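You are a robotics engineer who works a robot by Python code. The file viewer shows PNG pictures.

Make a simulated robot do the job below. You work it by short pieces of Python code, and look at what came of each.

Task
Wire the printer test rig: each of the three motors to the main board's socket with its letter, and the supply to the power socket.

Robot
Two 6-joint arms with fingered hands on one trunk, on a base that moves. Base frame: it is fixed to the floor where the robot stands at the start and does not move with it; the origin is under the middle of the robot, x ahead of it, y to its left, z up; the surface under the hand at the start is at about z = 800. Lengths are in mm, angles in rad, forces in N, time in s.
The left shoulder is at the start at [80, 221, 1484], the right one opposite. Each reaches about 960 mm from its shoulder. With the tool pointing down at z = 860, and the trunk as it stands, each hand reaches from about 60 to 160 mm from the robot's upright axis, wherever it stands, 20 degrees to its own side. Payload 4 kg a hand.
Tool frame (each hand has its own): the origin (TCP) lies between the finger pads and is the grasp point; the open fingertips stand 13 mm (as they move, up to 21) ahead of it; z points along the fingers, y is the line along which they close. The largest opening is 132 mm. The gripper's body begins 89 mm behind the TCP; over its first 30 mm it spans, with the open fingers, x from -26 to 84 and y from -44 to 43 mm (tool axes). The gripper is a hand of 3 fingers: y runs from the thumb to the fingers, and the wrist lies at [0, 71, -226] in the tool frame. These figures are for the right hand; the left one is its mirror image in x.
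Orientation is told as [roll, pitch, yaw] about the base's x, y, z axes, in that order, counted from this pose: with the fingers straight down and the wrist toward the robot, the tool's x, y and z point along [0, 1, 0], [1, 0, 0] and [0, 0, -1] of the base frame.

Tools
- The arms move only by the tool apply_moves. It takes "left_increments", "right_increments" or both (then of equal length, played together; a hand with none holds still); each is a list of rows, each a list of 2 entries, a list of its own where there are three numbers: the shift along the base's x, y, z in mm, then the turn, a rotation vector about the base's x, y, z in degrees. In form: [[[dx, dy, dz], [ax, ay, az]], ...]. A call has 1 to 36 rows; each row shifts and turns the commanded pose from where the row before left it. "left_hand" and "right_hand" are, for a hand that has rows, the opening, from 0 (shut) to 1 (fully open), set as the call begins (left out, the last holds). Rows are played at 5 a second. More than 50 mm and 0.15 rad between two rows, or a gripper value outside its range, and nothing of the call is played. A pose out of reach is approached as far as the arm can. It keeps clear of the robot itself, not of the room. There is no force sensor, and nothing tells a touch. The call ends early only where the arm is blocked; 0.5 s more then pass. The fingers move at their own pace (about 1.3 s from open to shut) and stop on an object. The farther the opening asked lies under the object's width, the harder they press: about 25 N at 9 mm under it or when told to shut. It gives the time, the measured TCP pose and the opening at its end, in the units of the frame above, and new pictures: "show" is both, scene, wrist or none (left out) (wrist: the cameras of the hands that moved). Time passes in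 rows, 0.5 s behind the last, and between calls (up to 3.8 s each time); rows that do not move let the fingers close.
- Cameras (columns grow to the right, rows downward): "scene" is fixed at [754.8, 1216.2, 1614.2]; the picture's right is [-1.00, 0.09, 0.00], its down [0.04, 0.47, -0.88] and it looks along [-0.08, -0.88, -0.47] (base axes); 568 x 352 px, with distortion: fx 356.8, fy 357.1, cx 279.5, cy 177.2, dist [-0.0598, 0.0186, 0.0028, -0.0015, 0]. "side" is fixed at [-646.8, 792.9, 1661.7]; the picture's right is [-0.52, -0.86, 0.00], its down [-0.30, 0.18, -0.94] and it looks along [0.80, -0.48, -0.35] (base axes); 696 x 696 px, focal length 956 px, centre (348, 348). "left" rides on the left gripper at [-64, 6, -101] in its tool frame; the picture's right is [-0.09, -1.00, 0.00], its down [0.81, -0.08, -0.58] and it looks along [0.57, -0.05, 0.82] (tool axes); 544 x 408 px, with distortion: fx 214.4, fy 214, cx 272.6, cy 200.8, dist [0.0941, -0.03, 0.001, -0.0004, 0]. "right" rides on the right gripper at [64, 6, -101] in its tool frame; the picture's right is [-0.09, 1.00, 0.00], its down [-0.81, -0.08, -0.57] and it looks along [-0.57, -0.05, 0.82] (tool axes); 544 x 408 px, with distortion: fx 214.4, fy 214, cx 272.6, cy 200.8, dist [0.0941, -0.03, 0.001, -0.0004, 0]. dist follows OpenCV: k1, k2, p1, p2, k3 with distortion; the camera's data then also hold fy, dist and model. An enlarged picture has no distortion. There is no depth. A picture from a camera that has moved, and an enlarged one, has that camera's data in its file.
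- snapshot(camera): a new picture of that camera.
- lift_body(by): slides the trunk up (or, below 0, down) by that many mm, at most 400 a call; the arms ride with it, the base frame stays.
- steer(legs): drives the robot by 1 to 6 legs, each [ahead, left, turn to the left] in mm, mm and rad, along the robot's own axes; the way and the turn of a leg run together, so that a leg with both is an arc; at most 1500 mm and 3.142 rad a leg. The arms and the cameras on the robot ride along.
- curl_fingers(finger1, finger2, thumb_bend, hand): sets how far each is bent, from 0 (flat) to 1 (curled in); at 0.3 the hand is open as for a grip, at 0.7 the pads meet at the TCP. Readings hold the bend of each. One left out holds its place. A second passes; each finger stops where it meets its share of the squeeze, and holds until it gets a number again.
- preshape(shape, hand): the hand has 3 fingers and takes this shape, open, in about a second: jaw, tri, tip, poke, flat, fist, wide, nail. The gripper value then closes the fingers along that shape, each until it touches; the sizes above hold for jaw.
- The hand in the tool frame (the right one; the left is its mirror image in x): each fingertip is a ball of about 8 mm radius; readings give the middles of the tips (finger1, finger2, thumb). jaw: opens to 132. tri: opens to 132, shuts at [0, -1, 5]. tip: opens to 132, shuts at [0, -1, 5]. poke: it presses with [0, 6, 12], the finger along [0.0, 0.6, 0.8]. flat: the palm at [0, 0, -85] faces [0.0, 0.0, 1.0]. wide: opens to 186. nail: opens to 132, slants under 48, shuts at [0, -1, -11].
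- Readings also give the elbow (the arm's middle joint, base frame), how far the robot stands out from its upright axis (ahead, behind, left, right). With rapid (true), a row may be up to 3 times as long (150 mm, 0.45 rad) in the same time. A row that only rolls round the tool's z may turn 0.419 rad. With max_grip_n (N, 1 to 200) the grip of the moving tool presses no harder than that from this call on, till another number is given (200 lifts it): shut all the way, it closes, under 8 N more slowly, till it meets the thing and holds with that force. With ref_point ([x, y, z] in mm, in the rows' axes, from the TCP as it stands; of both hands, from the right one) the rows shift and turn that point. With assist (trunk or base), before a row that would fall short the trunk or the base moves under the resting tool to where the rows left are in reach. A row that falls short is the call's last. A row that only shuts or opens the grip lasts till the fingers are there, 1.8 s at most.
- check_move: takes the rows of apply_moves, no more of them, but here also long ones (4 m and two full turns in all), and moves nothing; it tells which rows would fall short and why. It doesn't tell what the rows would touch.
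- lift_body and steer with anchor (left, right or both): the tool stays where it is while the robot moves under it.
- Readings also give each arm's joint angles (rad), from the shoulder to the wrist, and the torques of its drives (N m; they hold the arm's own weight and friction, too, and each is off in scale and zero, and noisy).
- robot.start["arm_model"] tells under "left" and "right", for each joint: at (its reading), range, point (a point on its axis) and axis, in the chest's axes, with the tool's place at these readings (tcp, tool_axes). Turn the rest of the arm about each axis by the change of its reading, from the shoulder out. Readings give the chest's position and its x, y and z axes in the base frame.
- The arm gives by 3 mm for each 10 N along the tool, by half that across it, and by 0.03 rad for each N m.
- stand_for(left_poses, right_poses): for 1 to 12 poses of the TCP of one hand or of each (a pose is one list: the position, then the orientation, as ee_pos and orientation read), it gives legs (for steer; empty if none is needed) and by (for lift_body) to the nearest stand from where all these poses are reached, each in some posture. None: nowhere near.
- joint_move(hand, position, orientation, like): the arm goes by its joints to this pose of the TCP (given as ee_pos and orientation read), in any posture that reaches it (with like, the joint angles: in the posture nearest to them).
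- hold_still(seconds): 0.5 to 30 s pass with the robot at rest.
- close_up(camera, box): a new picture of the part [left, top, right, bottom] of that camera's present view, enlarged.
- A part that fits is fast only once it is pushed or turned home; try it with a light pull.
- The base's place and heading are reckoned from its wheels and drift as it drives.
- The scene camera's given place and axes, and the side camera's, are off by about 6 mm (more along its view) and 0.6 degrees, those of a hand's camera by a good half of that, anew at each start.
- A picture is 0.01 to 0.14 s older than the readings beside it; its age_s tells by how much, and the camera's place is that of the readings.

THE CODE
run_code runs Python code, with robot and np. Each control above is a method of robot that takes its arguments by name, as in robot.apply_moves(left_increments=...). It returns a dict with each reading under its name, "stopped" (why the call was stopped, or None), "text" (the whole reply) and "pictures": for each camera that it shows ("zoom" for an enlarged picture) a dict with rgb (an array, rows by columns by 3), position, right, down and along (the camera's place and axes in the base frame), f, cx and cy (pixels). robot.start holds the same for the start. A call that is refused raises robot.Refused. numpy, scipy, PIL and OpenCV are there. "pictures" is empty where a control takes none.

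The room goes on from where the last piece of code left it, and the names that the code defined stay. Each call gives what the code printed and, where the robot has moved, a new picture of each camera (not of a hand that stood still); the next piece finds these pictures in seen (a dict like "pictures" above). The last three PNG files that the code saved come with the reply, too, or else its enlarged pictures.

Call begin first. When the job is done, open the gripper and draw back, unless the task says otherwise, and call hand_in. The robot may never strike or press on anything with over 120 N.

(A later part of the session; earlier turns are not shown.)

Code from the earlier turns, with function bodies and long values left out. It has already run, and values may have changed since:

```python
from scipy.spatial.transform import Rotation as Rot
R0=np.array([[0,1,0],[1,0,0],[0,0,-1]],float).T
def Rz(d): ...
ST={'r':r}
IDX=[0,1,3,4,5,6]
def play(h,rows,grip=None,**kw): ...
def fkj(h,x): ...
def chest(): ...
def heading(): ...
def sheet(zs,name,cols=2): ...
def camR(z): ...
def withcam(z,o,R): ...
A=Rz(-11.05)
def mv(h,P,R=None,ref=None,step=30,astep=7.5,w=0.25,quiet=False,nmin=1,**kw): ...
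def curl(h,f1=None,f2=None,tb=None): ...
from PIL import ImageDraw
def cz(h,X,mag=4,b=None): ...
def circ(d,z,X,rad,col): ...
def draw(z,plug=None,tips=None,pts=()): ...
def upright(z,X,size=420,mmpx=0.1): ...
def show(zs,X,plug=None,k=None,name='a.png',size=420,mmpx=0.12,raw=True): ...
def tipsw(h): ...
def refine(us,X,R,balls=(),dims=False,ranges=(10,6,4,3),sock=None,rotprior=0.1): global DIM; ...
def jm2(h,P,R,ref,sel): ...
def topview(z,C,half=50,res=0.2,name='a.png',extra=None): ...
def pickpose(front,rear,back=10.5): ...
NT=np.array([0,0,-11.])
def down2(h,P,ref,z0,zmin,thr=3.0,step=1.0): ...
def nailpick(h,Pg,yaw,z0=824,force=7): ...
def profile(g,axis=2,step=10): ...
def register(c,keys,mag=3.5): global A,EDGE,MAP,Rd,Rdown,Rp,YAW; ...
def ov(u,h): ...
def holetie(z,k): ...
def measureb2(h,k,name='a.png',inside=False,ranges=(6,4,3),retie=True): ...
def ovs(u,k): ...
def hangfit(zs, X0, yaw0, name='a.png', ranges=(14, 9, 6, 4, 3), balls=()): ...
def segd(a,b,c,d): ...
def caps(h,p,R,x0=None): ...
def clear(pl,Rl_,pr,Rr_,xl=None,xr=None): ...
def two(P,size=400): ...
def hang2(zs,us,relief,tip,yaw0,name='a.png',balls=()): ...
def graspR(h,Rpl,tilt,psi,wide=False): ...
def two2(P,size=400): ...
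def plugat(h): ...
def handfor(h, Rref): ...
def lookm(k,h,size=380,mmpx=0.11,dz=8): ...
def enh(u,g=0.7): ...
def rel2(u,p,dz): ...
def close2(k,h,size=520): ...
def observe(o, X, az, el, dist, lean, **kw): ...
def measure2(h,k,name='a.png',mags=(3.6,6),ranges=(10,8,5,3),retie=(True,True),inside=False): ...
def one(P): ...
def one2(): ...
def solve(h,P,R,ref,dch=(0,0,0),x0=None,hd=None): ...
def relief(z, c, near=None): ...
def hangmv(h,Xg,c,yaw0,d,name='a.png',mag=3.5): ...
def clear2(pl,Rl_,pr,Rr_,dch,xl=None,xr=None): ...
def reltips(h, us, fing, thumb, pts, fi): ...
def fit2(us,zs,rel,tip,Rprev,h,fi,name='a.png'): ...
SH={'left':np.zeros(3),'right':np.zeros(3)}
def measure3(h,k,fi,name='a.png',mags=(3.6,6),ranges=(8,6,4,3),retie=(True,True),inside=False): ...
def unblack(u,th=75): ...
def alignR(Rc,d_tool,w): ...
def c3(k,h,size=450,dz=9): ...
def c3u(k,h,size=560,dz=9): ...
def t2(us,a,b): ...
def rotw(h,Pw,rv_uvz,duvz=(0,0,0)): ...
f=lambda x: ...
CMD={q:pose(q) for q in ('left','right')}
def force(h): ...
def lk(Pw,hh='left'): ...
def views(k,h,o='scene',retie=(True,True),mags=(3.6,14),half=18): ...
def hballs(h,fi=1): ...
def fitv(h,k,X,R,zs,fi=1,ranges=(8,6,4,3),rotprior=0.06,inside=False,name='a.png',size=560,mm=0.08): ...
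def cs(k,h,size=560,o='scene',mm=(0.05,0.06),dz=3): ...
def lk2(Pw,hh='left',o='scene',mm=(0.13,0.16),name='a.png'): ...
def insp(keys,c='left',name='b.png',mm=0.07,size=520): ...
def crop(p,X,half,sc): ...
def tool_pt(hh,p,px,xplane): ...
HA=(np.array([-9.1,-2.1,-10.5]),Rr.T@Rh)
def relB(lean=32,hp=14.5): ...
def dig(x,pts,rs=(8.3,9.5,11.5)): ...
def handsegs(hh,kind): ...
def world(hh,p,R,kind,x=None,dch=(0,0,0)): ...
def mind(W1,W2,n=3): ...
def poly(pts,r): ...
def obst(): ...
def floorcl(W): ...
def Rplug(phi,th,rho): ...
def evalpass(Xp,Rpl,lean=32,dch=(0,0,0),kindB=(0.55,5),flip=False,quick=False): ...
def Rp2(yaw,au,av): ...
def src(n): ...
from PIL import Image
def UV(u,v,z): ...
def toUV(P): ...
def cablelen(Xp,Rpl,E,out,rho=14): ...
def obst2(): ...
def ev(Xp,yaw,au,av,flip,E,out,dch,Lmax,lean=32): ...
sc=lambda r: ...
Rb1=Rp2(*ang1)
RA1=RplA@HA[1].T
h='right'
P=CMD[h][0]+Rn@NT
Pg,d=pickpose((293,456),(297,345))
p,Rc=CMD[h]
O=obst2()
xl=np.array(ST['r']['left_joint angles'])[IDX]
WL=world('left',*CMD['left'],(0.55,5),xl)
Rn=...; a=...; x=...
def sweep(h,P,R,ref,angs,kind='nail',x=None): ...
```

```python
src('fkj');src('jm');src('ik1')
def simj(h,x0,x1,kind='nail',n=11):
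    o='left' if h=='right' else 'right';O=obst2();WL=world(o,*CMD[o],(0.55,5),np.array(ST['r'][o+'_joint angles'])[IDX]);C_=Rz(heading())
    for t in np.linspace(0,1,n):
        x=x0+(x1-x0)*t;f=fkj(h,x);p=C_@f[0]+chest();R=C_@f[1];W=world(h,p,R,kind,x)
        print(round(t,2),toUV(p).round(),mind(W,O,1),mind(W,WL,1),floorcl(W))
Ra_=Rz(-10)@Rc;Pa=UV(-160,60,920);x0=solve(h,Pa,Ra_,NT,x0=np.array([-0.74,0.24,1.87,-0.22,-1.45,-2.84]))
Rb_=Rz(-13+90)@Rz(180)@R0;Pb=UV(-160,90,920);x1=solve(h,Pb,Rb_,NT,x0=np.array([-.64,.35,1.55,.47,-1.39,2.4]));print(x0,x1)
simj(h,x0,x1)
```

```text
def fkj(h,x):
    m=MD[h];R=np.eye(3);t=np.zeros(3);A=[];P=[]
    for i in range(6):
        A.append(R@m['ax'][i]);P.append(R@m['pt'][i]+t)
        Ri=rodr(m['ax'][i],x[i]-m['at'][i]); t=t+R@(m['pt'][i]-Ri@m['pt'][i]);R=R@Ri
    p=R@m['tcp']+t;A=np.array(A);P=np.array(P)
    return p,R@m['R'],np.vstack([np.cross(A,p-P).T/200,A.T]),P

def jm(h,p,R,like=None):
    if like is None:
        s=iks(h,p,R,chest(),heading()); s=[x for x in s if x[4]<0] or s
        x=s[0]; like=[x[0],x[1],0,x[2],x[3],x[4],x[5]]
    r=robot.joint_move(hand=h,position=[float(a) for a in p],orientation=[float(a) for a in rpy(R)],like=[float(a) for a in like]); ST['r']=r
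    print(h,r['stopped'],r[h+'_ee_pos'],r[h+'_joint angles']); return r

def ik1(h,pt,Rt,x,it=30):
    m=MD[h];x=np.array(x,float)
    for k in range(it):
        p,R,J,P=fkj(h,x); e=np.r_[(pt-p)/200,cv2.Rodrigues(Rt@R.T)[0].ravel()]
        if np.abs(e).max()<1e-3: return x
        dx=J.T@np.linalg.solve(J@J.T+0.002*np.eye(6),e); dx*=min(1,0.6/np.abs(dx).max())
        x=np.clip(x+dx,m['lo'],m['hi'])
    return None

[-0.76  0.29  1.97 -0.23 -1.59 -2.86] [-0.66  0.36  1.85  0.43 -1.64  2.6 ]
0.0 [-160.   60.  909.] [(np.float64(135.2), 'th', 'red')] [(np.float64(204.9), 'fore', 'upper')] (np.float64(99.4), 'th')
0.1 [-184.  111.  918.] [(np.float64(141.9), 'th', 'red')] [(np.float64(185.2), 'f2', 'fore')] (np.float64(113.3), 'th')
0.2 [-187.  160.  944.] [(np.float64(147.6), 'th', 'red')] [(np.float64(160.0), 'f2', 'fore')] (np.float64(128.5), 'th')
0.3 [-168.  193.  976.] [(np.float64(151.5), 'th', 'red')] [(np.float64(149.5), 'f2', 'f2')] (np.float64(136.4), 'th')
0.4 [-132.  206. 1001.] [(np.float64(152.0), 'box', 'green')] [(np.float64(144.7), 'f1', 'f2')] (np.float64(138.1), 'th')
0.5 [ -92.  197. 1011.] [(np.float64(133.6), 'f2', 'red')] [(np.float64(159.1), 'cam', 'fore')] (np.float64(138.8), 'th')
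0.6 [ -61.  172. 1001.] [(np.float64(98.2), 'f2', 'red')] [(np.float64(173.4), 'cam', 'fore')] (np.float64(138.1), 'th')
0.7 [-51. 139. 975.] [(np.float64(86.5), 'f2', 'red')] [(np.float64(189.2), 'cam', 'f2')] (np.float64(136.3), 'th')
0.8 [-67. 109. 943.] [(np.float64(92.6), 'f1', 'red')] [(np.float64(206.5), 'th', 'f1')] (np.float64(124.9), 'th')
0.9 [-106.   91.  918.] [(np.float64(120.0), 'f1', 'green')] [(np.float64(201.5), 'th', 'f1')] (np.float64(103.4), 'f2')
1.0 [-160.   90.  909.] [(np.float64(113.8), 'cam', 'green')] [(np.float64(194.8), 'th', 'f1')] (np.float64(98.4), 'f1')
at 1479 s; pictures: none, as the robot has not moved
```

```python
mv(h,Pa,Ra_,ref=NT,step=20)
r=jm2(h,Pb,Rb_,NT,lambda x:x[4]<0 and x[5]>0)
mv(h,[Pg[0],Pg[1],850],Rb_,ref=NT,step=20)
a=cz('right',UV(-130,106,818),2.5)
topview(a,UV(-130,106,822.3),half=40,res=0.125);print(ST['r']['right_fingertips'])
```

```text
right pinch [623.64 228.23 904.63] read-cmd [ 0.4  -0.64  1.4 ] q [-0.759, 0.278, 0.0, 1.991, -0.232, -1.597, -2.862]
right None [626.4, 263.2, 909.6] [-0.656, 0.356, 0.0, 1.871, 0.431, -1.644, 2.606]
right pinch [658.62 275.83 834.17] read-cmd [ 0.03 -0.5  -0.5 ] q [-0.648, 0.347, 0.0, 1.658, 0.438, -1.449, 2.505]
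[[12.6, 22.6, -9.7], [-12.0, 22.8, -11.6], [-0.3, -24.6, -10.8]]
at 1487 s; pictures: scene, right, side, a.png
```

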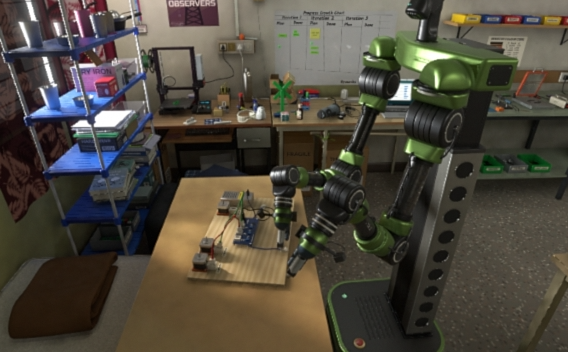

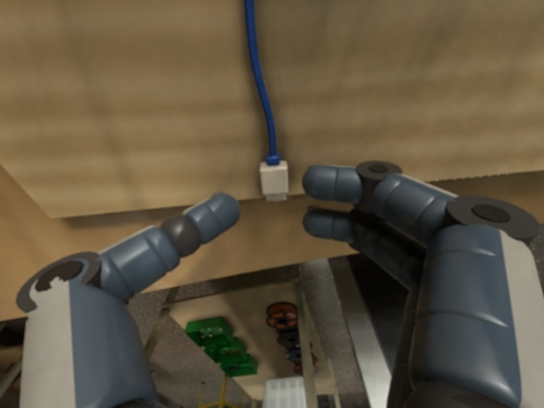

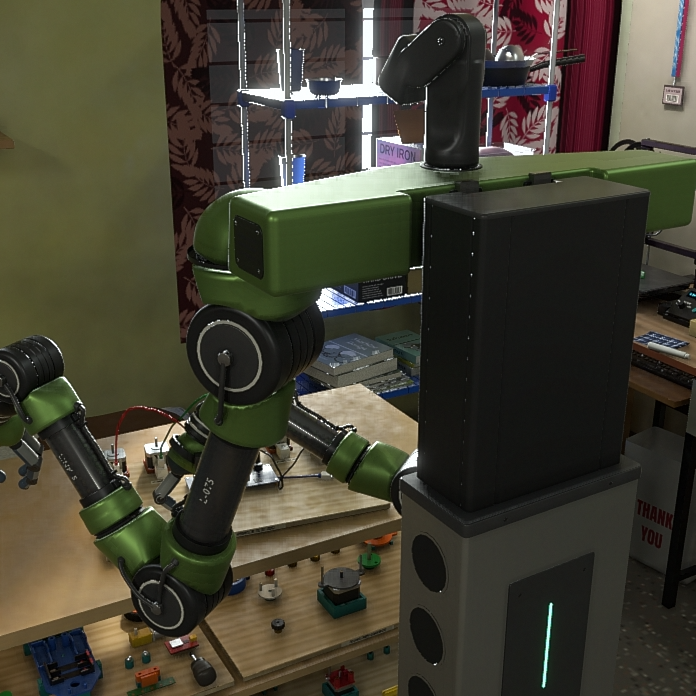

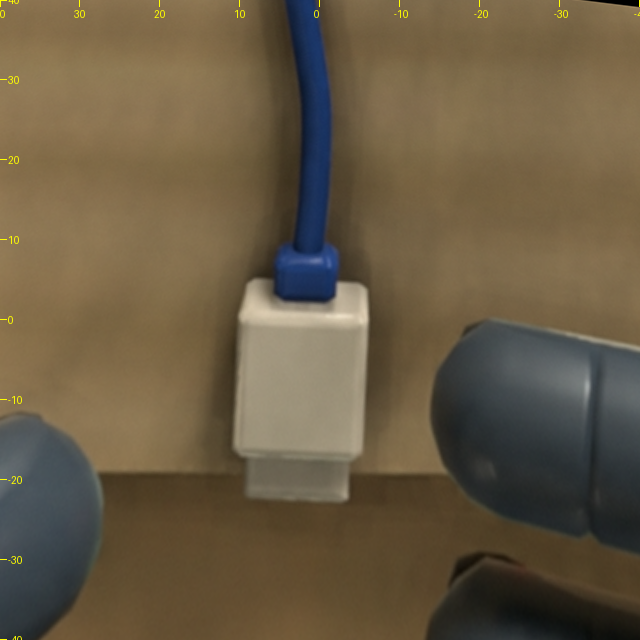

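```python
Pg,d=pickpose((298,458),(303,318),back=9.3);hd=np.degrees(np.arctan2(d[1],d[0]));print(toUV(Pg),hd)
nailpick(h,Pg,hd+90,z0=825,force=7)
a=cz('right',CMD[h][0]+CMD[h][1]@NT,3.5);Image.fromarray(a['rgb']).save('a.png')
```

```text
[-138.02  108.36  822.3 ] -13.218433398548305
z 824.0 F [-0.99 -0.72  2.56]
z 823.0 F [-0.19 -0.3   1.49]
z 822.0 F [-1.16 -0.43  1.56]
z 821.0 F [-0.48 -0.06  1.96]
z 820.0 F [-0.44 -0.46  3.06]
z 819.0 F [-0.62 -0.66  7.06]
[[12.5, 13.1, -10.7], [-12.0, 13.5, -11.4], [0.2, -15.9, -11.7]] 12.5
at 1495 s; pictures: scene, right, side, a.png
```

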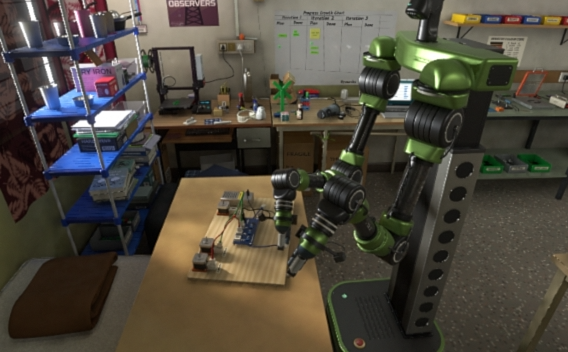

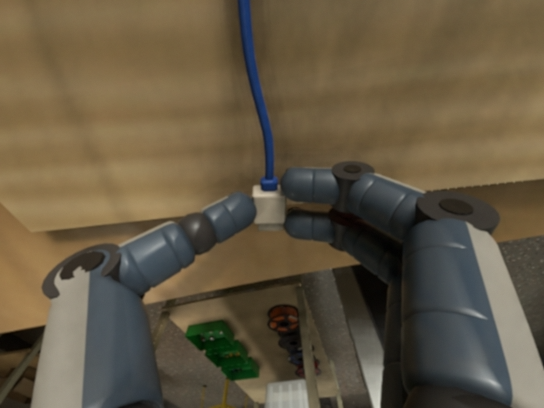

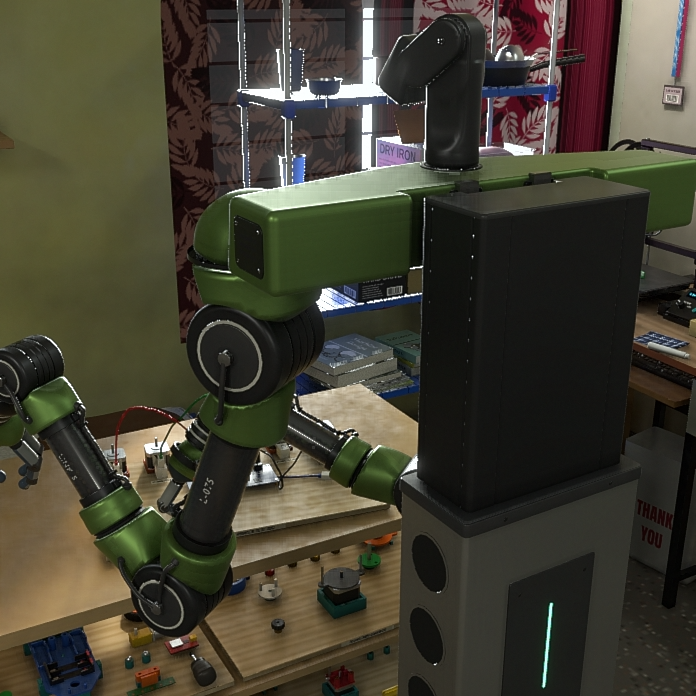

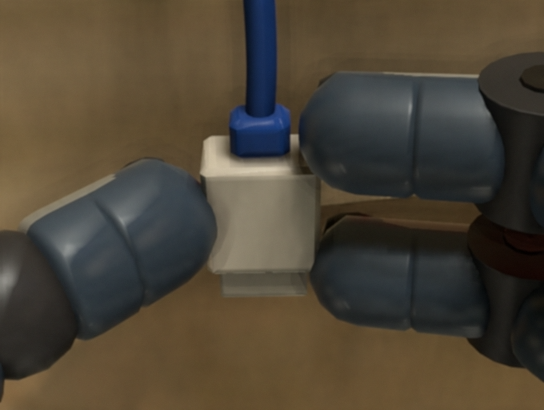

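```python
mv(h,UV(-140,200,835),Rz(-22+90)@Rz(180)@R0,ref=HA[0],step=6,astep=3)
print(ST['r']['right_fingertips'])
z=cz('scene',UV(-30,20,830),4.5);Image.fromarray(z['rgb']).resize((1136,702)).save('a.png')
z=cz('side',UV(-10,-100,830),6);Image.fromarray(z['rgb']).save('b.png')
```

```text
right pinch [681.67 359.74 819.72] read-cmd [ 1.59 -0.13 -0.3 ] q [-0.763, 0.518, 0.0, 1.349, 0.29, -1.232, 2.702]
[[12.5, 13.1, -10.7], [-12.0, 13.5, -11.4], [0.2, -15.9, -11.7]]
at 1499 s; pictures: scene, right, side, a.png, b.png
```

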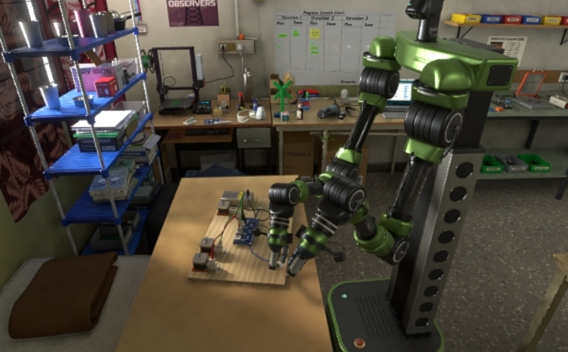

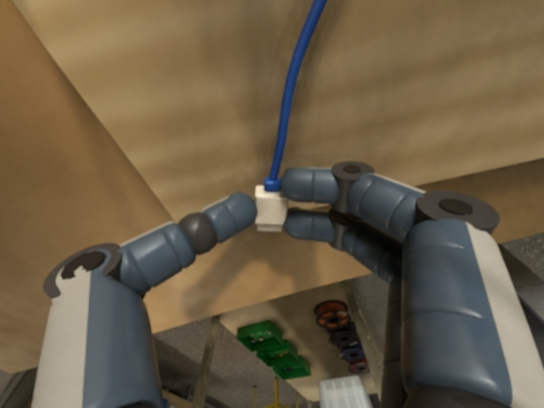

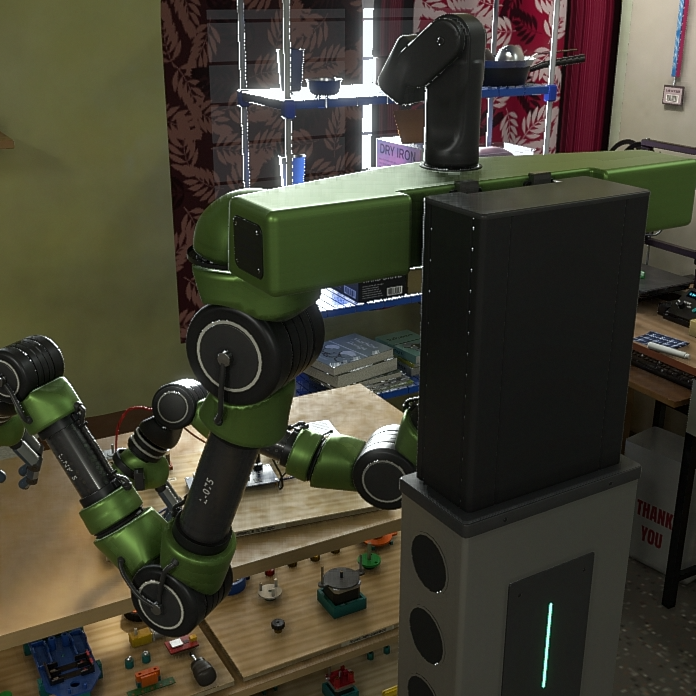

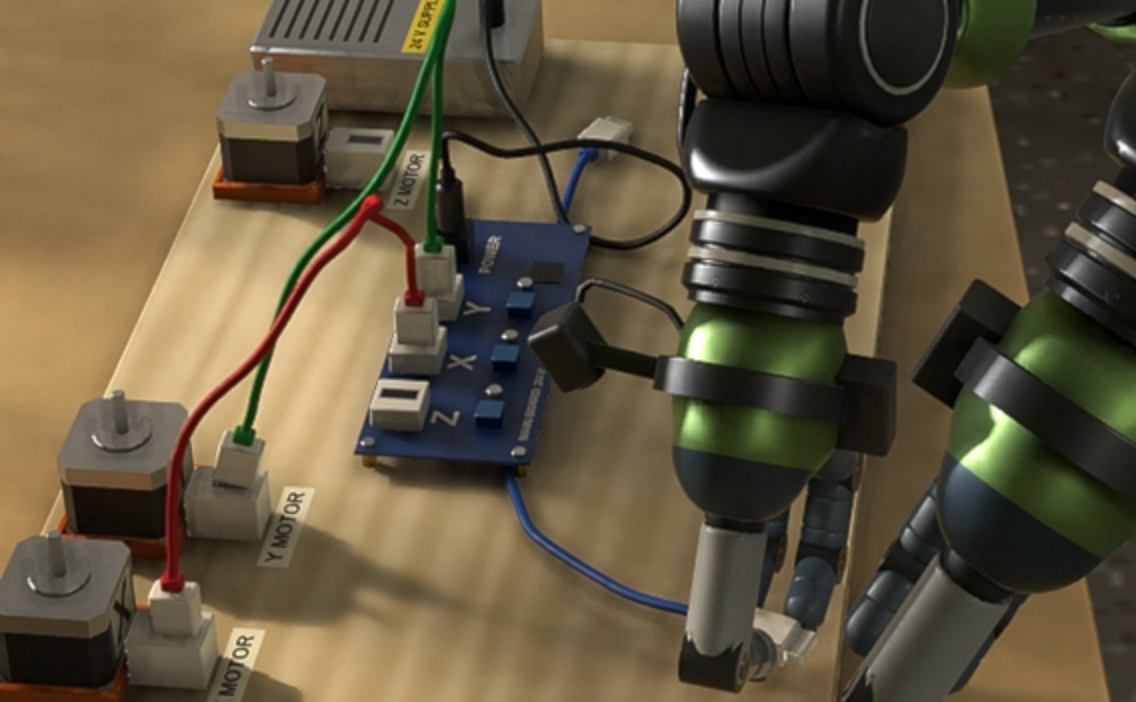

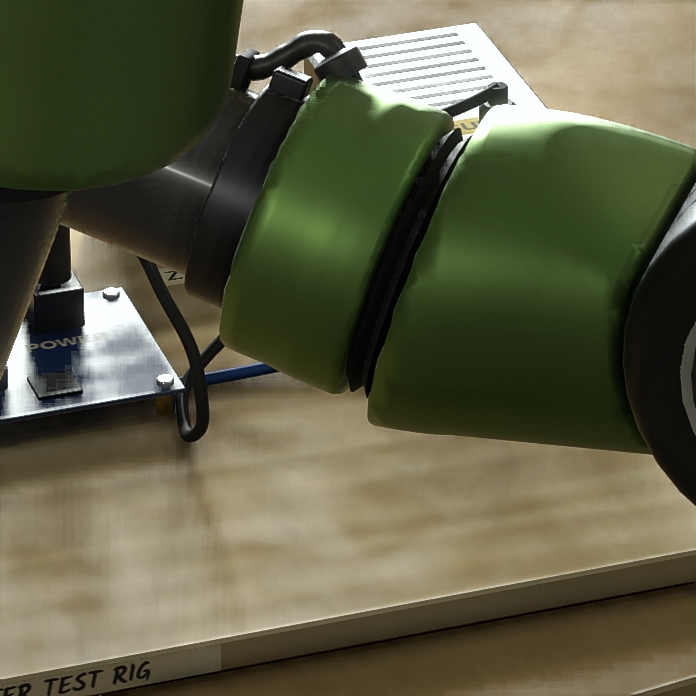

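```python
def simc(h,P,R,ref,kind='nail',n=7,other=(0.55,5)):
    o='left' if h=='right' else 'right';x=np.array(ST['r'][h+'_joint angles'])[IDX];O=obst2()
    WL=world(o,*CMD[o],other,np.array(ST['r'][o+'_joint angles'])[IDX]);p0,Ra=CMD[h];P0=p0+Ra@ref;rv=Rot.from_matrix(R@Ra.T).as_rotvec();ok=True
    for t in np.linspace(0,1,n)[1:]:
        Rn=Rot.from_rotvec(rv*t).as_matrix()@Ra;Pn=P0+(np.array(P)-P0)*t;x=solve(h,Pn,Rn,ref,x0=x)
        if x is None: print(t,None);return False
        W=world(h,Pn-Rn@ref,Rn,kind,x);a,b,c=mind(W,O,1)[0],mind(W,WL,1)[0],floorcl(W)
        print(round(t,2),x.round(2),'rig',float(a[0]),a[1:],'other',float(b[0]),b[1:],'floor',float(c[0]),c[1]);ok&=a[0]>8 and c[0]>5
    return ok
Xp1=UV(-66,132,870)
if simc(h,Xp1,RA1,HA[0]):
    mv(h,Xp1,RA1,ref=HA[0],step=8,astep=4)
    print(ST['r']['right_fingertips'])
z=cz('scene',UV(-40,100,850),7);Image.fromarray(z['rgb']).resize((1136,702)).save('a.png')
a=cz('right',CMD[h][0]+CMD[h][1]@NT,3.5);Image.fromarray(a['rgb']).save('b.png')
```

```text
0.17 [-0.74  0.45  1.43  0.37 -1.19  2.45] rig 97.2 ('cam', 'red') other 141.5 ('palm', 'f1') floor 18.1 f2
0.33 [-0.7   0.39  1.52  0.48 -1.17  2.19] rig 92.9 ('cam', 'red') other 156.1 ('th', 'f1') floor 22.7 f2
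0.5 [-0.65  0.33  1.59  0.61 -1.16  1.91] rig 91.0 ('cam', 'red') other 165.7 ('th', 'f1') floor 27.6 f2
0.67 [-0.59  0.29  1.62  0.75 -1.19  1.61] rig 88.2 ('f1', 'red') other 180.3 ('th', 'f1') floor 33.0 f2
0.83 [-0.52  0.26  1.63  0.9  -1.25  1.3 ] rig 69.8 ('f1', 'red') other 199.3 ('th', 'f1') floor 38.8 f2
1.0 [-0.45  0.26  1.6   1.02 -1.34  1.01] rig 52.6 ('f1', 'red') other 221.6 ('th', 'f1') floor 45.1 f2
right pinch [744.97 298.95 872.02] read-cmd [0.48 0.15 0.49] q [-0.449, 0.246, 0.0, 1.625, 1.026, -1.339, 1.007]
[[12.5, 12.3, -11.2], [-11.6, 12.3, -11.6], [0.7, -15.3, -12.1]]
at 1503 s; pictures: scene, right, side, a.png, b.png
```

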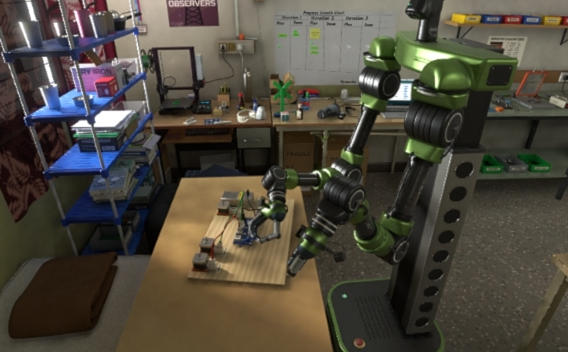

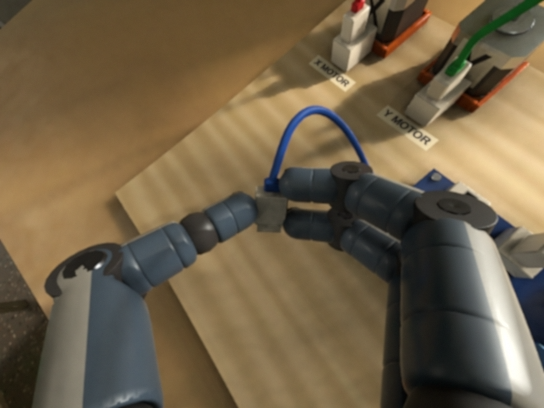

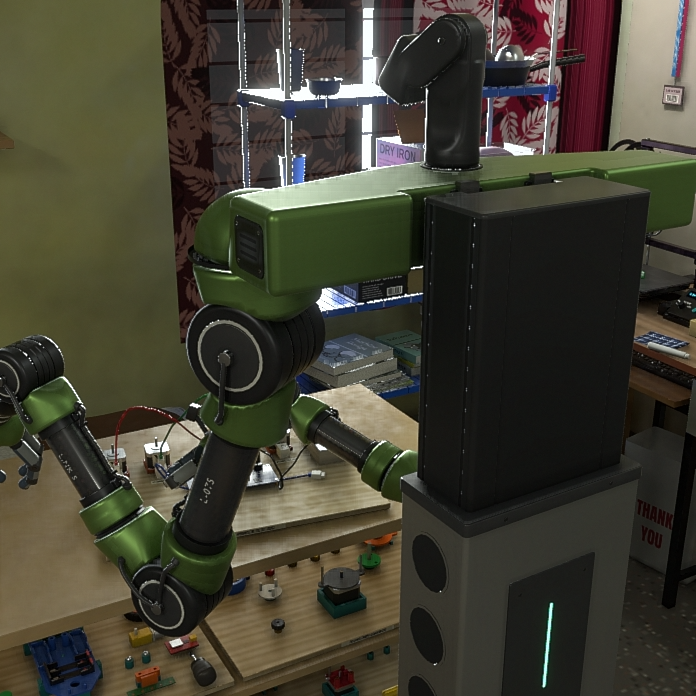

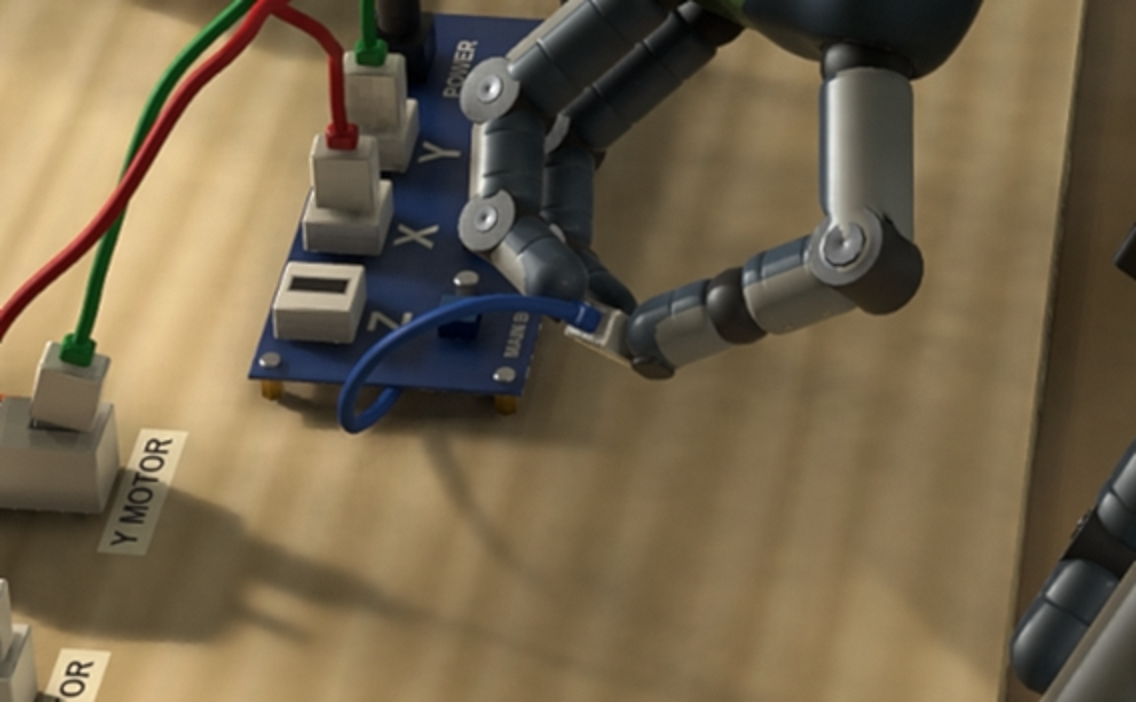

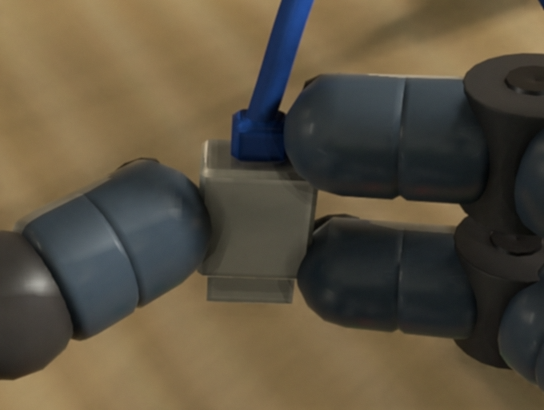

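```python
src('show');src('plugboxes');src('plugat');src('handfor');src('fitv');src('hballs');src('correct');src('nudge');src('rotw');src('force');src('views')
p,Rc=CMD['right'];XA=p+Rc@HA[0];RAp=Rc@HA[1]
zr=cz('right',XA-RAp[:,1]*9,5);zs_=cz('scene',XA-RAp[:,1]*9-SH['scene'],18);zs_=withcam(zs_,zs_['position']+SH['scene'],camR(zs_))
show([zr,zs_],XA-RAp[:,1]*9,(XA,RAp),None,'a.png',520,0.09,raw=False)
```

```text
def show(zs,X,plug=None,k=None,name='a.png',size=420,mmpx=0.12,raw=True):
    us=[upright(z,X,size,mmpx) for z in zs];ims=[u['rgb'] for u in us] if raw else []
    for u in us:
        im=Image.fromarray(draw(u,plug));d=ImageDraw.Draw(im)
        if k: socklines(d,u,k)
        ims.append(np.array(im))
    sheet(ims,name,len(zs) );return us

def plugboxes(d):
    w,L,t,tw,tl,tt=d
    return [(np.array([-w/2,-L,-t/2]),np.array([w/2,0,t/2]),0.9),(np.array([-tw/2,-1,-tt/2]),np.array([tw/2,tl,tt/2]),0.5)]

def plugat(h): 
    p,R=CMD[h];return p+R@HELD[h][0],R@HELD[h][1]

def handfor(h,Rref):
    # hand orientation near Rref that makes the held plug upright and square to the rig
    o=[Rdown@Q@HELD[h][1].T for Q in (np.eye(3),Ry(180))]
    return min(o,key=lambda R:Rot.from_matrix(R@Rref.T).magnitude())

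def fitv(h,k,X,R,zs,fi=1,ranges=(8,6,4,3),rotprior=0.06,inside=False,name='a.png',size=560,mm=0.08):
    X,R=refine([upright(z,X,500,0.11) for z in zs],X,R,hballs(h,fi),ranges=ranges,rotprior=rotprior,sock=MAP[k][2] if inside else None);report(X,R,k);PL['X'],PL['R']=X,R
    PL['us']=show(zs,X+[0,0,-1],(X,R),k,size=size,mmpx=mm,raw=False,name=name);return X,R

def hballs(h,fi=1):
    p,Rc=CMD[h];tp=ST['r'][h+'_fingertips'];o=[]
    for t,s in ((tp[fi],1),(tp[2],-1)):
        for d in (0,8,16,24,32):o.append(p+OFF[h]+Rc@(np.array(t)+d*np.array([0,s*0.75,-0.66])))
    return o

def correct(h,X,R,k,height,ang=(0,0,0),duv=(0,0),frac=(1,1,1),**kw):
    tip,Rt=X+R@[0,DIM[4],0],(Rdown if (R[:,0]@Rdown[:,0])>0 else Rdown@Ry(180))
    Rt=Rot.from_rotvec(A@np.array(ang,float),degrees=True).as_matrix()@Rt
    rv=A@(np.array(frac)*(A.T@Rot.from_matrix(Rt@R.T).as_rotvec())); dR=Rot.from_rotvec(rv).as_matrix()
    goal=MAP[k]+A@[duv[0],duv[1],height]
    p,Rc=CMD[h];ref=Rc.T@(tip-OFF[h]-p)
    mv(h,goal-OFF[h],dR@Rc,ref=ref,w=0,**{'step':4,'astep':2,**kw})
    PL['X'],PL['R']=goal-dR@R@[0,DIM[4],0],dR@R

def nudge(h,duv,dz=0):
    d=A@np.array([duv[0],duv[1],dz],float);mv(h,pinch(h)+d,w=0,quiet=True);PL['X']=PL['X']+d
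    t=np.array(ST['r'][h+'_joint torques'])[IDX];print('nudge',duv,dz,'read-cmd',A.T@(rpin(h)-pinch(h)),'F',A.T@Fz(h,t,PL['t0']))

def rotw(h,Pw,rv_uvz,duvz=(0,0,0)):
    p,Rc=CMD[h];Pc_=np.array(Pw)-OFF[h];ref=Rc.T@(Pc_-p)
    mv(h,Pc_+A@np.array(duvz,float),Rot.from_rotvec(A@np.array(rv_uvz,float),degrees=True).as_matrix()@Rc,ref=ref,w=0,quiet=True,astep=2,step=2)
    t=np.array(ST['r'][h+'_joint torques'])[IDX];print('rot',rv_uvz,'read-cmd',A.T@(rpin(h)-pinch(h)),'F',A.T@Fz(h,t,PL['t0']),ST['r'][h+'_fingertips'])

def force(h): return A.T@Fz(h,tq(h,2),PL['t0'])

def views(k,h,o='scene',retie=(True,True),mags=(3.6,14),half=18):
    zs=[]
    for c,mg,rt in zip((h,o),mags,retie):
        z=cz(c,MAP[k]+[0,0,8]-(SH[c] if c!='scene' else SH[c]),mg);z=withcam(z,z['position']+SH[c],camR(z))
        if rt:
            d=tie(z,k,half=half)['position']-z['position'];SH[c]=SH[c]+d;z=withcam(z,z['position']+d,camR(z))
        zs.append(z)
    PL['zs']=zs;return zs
at 1503 s; pictures: a.png
```

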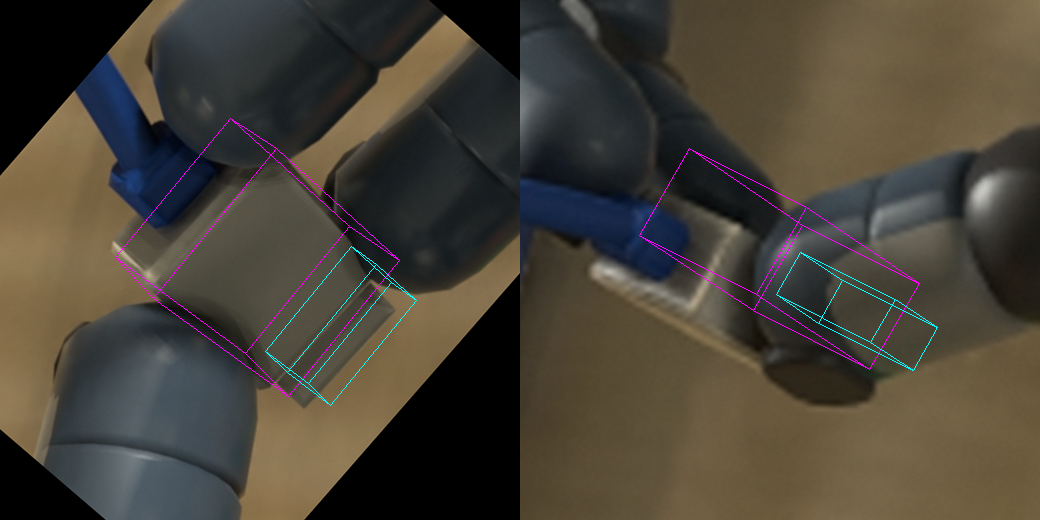

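```python
XA=XA+Rc@[-0.5,-0.5,2.0]
X1,R1_=refine([upright(zr,XA-RAp[:,1]*9,500,0.11)],XA,RAp,tipsw('right'),ranges=(12,8,5,4,3),rotprior=0.25)
print(Rc.T@(X1-p),Rot.from_matrix(HA[1].T@Rc.T@R1_).as_rotvec(degrees=True))
d=A.T@(np.zeros(3));zs2=withcam(zs_,zs_['position']-upright(zs_,XA,10,0.09)['right']*(-5.5)+upright(zs_,XA,10,0.09)['down']*(-3.3),camR(zs_))
show([zr,zs2],X1-R1_[:,1]*9,(X1,R1_),None,'a.png',520,0.09,raw=False);print(zs2['position']-zs_['position'])
hb,Rb=relB(32);RB=Rb1@Rb.T;pB=Xp1-RB@hb
print(RB[:,2],toUV(pB))
simc('left',pB-RB[:,2]*70,RB,np.zeros(3),kind=(0,5),other='nail')
```

```text
edges [80] median res px 0.34 
[-8.33 -3.42 -9.79] [ 3.05 -0.43  5.07]
[-5.56 -1.88  2.59]
[-0.17 -0.69 -0.7 ] [-61.84 144.9  880.25]
0.17 [ 0.55  0.25  2.23  0.09 -1.76 -2.52] rig 261.6 ('f2', 'red') other 163.0 ('f1', 'th') floor 157.6 th
0.33 [ 0.5   0.27  2.16  0.18 -1.78 -2.52] rig 229.1 ('f2', 'red') other 139.9 ('f1', 'th') floor 145.5 th
0.5 [ 0.45  0.29  2.08  0.26 -1.78 -2.53] rig 198.7 ('f2', 'red') other 117.6 ('f1', 'th') floor 133.6 th
0.67 [ 0.39  0.32  1.98  0.35 -1.78 -2.54] rig 166.0 ('th', 'red') other 90.9 ('f2', 'th') floor 121.9 th
0.83 [ 0.34  0.36  1.86  0.44 -1.76 -2.56] rig 129.9 ('th', 'red') other 67.4 ('f2', 'th') floor 110.2 th
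1.0 [ 0.28  0.41  1.72  0.52 -1.73 -2.59] rig 90.5 ('th', 'red') other 48.8 ('f2', 'th') floor 98.8 th
at 1503 s; pictures: a.png
```

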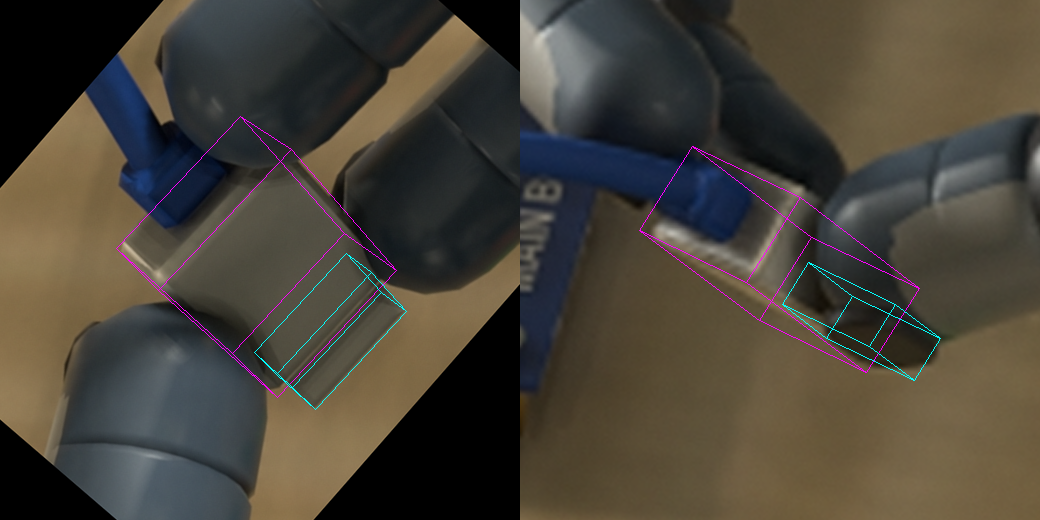

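```python
curl('left',0.0,0.635,0.645)
r=mv('left',pB-RB[:,2]*70,RB,ref=np.zeros(3),step=20,astep=5)
zl=cz('left',X1-R1_[:,1]*9,4);zr=cz('right',X1-R1_[:,1]*9,5)
show([zl,zr],X1-R1_[:,1]*9,(X1,R1_),None,'a.png',520,0.11,raw=False)
z=cz('scene',UV(-60,120,900),4);Image.fromarray(z['rgb']).resize((1136,702)).save('b.png')
```

```text
left tips [[-11.9, 103.7, -12.9], [12.7, 19.4, 5.3], [-0.4, -18.6, 3.7]] [0.0, 0.63, 0.64]
left pinch [747.47 339.47 929.44] read-cmd [-0.55  0.09  0.26] q [0.279, 0.401, 0.0, 1.747, 0.522, -1.745, -2.576]
at 1509 s; pictures: scene, left, side, a.png, b.png
```

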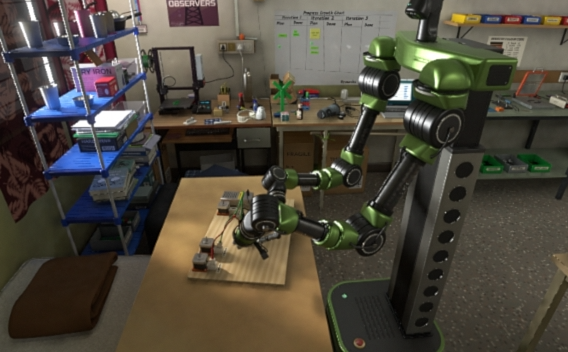

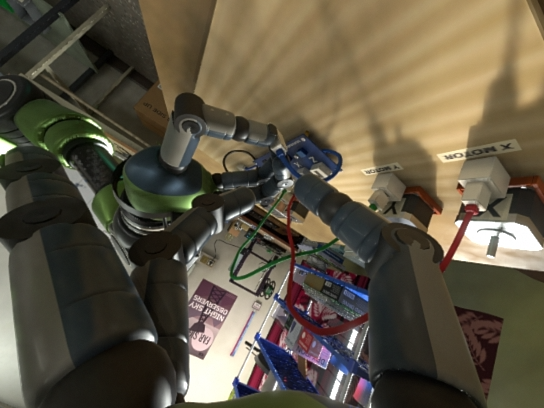

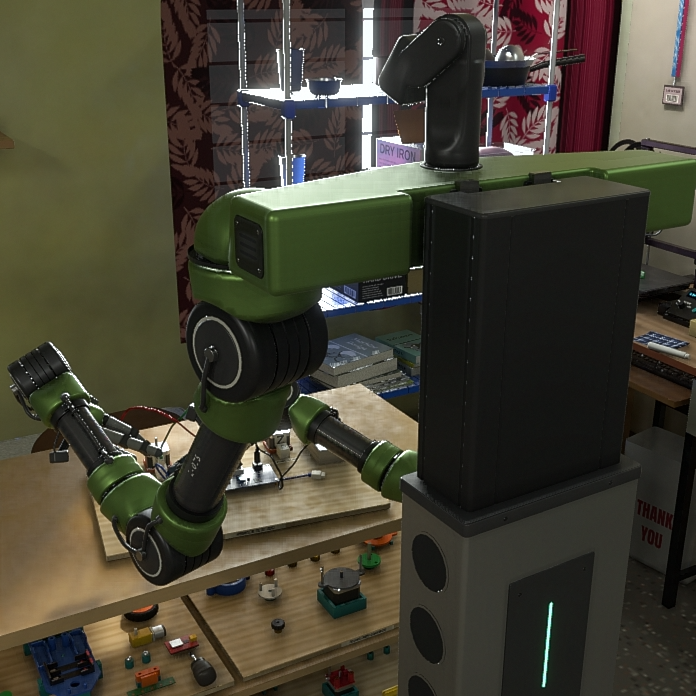

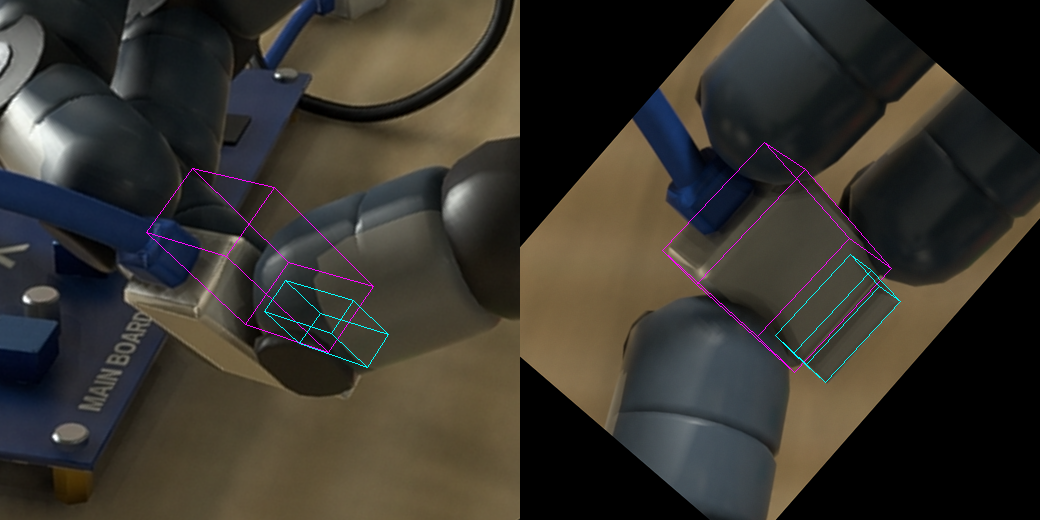

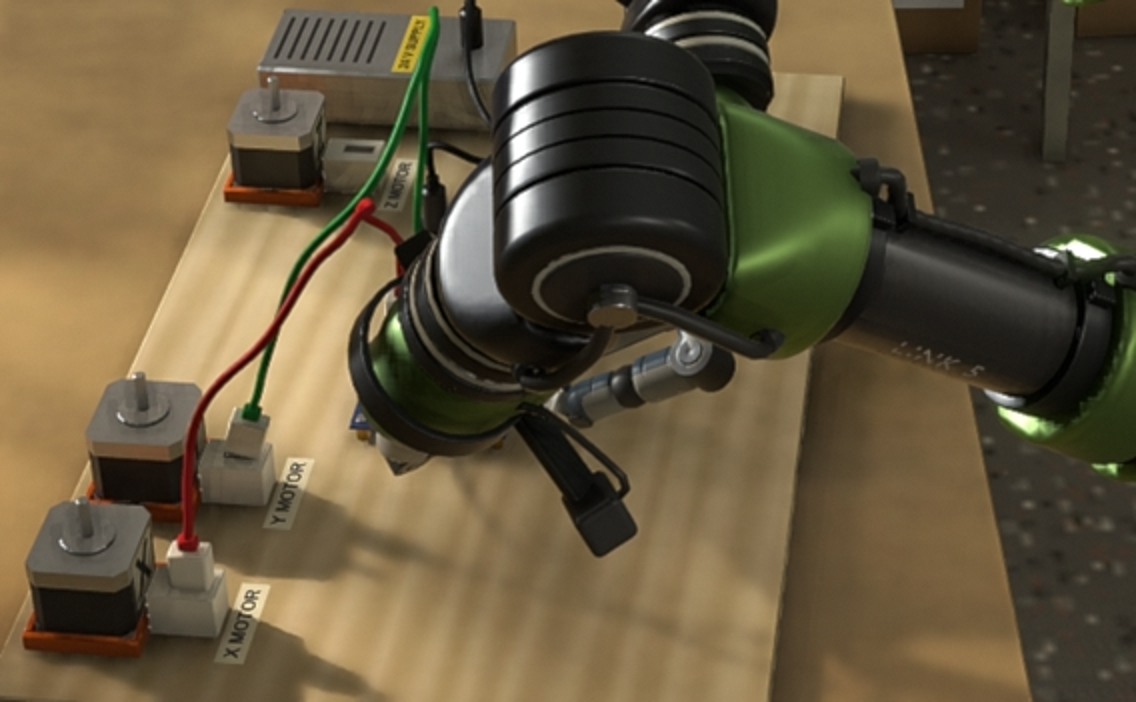

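```python
D=np.zeros(3)  # a right-frame point P shows at P+D in the left arm's frame
ul=upright(zl,X1-R1_[:,1]*9,520,0.11);D=ul['right']*(-3.0)+ul['down']*5.8;print(D)
def both(Xc,size=560,mm=(0.14,0.14),plug=None,name='a.png',mags=(3,2.6)):
    global zl,zr,US
    TA,TB=tipsw('right'),tipsw('left');zl=cz('left',Xc+D,mags[0]);zr=cz('right',Xc,mags[1]);zl=withcam(zl,zl['position']-D,camR(zl));ims=[];US=[]
    for z,m in zip((zl,zr),mm):
        u=upright(z,Xc,size,m);US.append(u);u2=dict(u);u2['rgb']=enh(u,0.75) if isinstance(enh(u,0.75),np.ndarray) else enh(u,0.75)['rgb']
        im=Image.fromarray(draw(u2,plug) if plug else u2['rgb']);d=ImageDraw.Draw(im)
        for t in TA: circ(d,u,t,8,(255,255,0))
        for t in TB[1:]: circ(d,u,t-D,8,(0,255,0))
        ims.append(np.array(im))
    sheet(ims,name,2)
r=mv('left',pB+D-RB[:,2]*42,RB,ref=np.zeros(3),step=10)
both(X1-R1_[:,1]*30,mm=(0.17,0.2),plug=(X1,R1_),mags=(2.2,1.5))
```

```text
[ 2.92  2.77 -5.14]
left pinch [746.05 322.66 904.67] read-cmd [ 0.66 -0.43  0.1 ] q [0.248, 0.361, 0.0, 1.728, 0.504, -1.681, -2.581]
at 1510 s; pictures: scene, left, side, a.png
```

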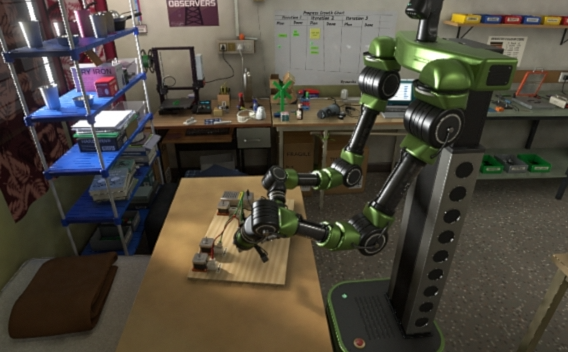

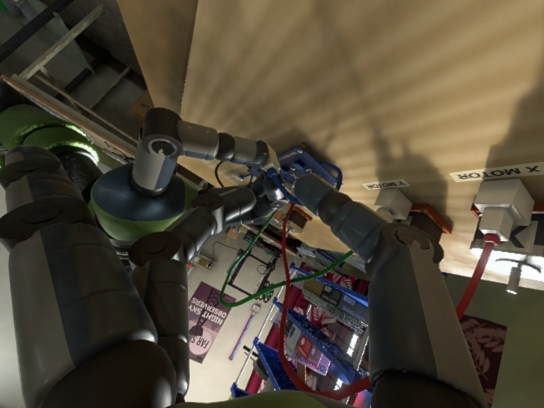

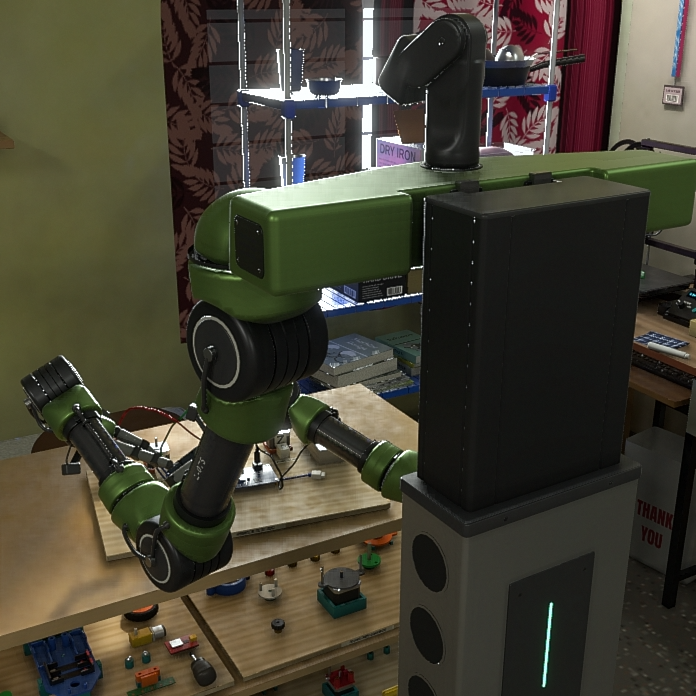

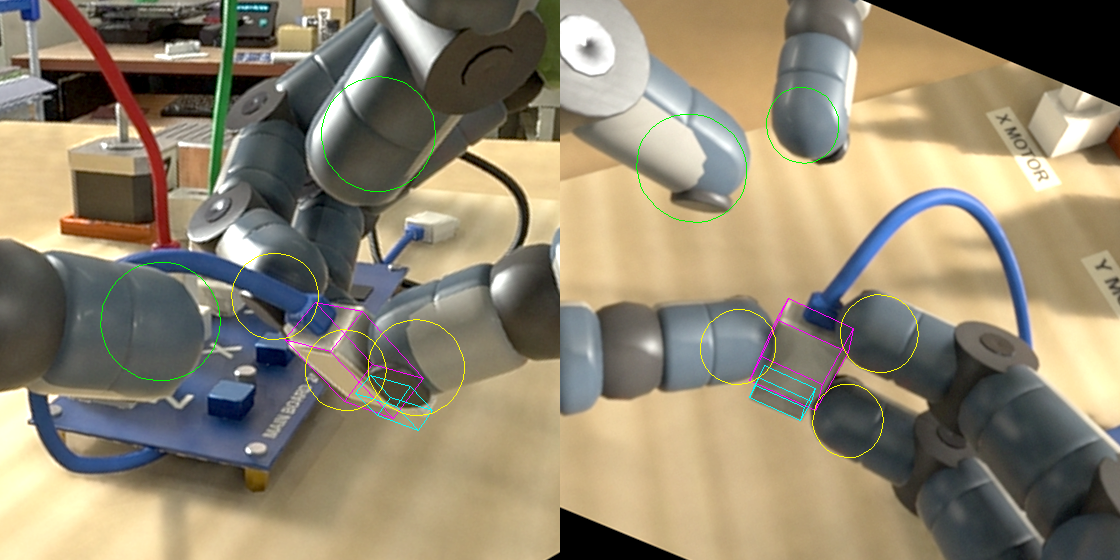

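```python
def fitAB(X,R,ranges=(10,7,5,4,3),rotprior=0.2,name='a.png',extra=[]):
    global zl,zr
    Xc=X-R[:,1]*8;zl=cz('left',Xc+D,5.5);zl=withcam(zl,zl['position']-D,camR(zl));zr=cz('right',Xc,5)
    p,Rc=CMD['right'];tp=ST['r']['right_fingertips'];balls=[]
    for t,s in zip(tp,(1,1,-1)):
        for d in (0,10,20):balls.append(p+Rc@(np.array(t)+d*np.array([0,s*0.85,-0.5])))
    X,R=refine([upright(z,Xc,500,0.11) for z in (zl,zr)],X,R,balls+extra,ranges=ranges,rotprior=rotprior)
    print('in A',Rc.T@(X-p),Rot.from_matrix(HA[1].T@Rc.T@R).as_rotvec(degrees=True))
    us=[upright(z,Xc,520,0.08) for z in (zl,zr)];ims=[enh(u,0.75) for u in us]
    ims=[i['rgb'] if isinstance(i,dict) else i for i in ims]
    sheet(ims+[draw({**u,'rgb':i},(X,R)) for u,i in zip(us,ims)],name,2);return X,R
X2,R2_=fitAB(X1,R1_)
```

```text
edges [77, 87] median res px 0.45 
in A [ -7.57  -3.26 -10.82] [-0.18 -5.32  6.16]
at 1510 s; pictures: a.png
```

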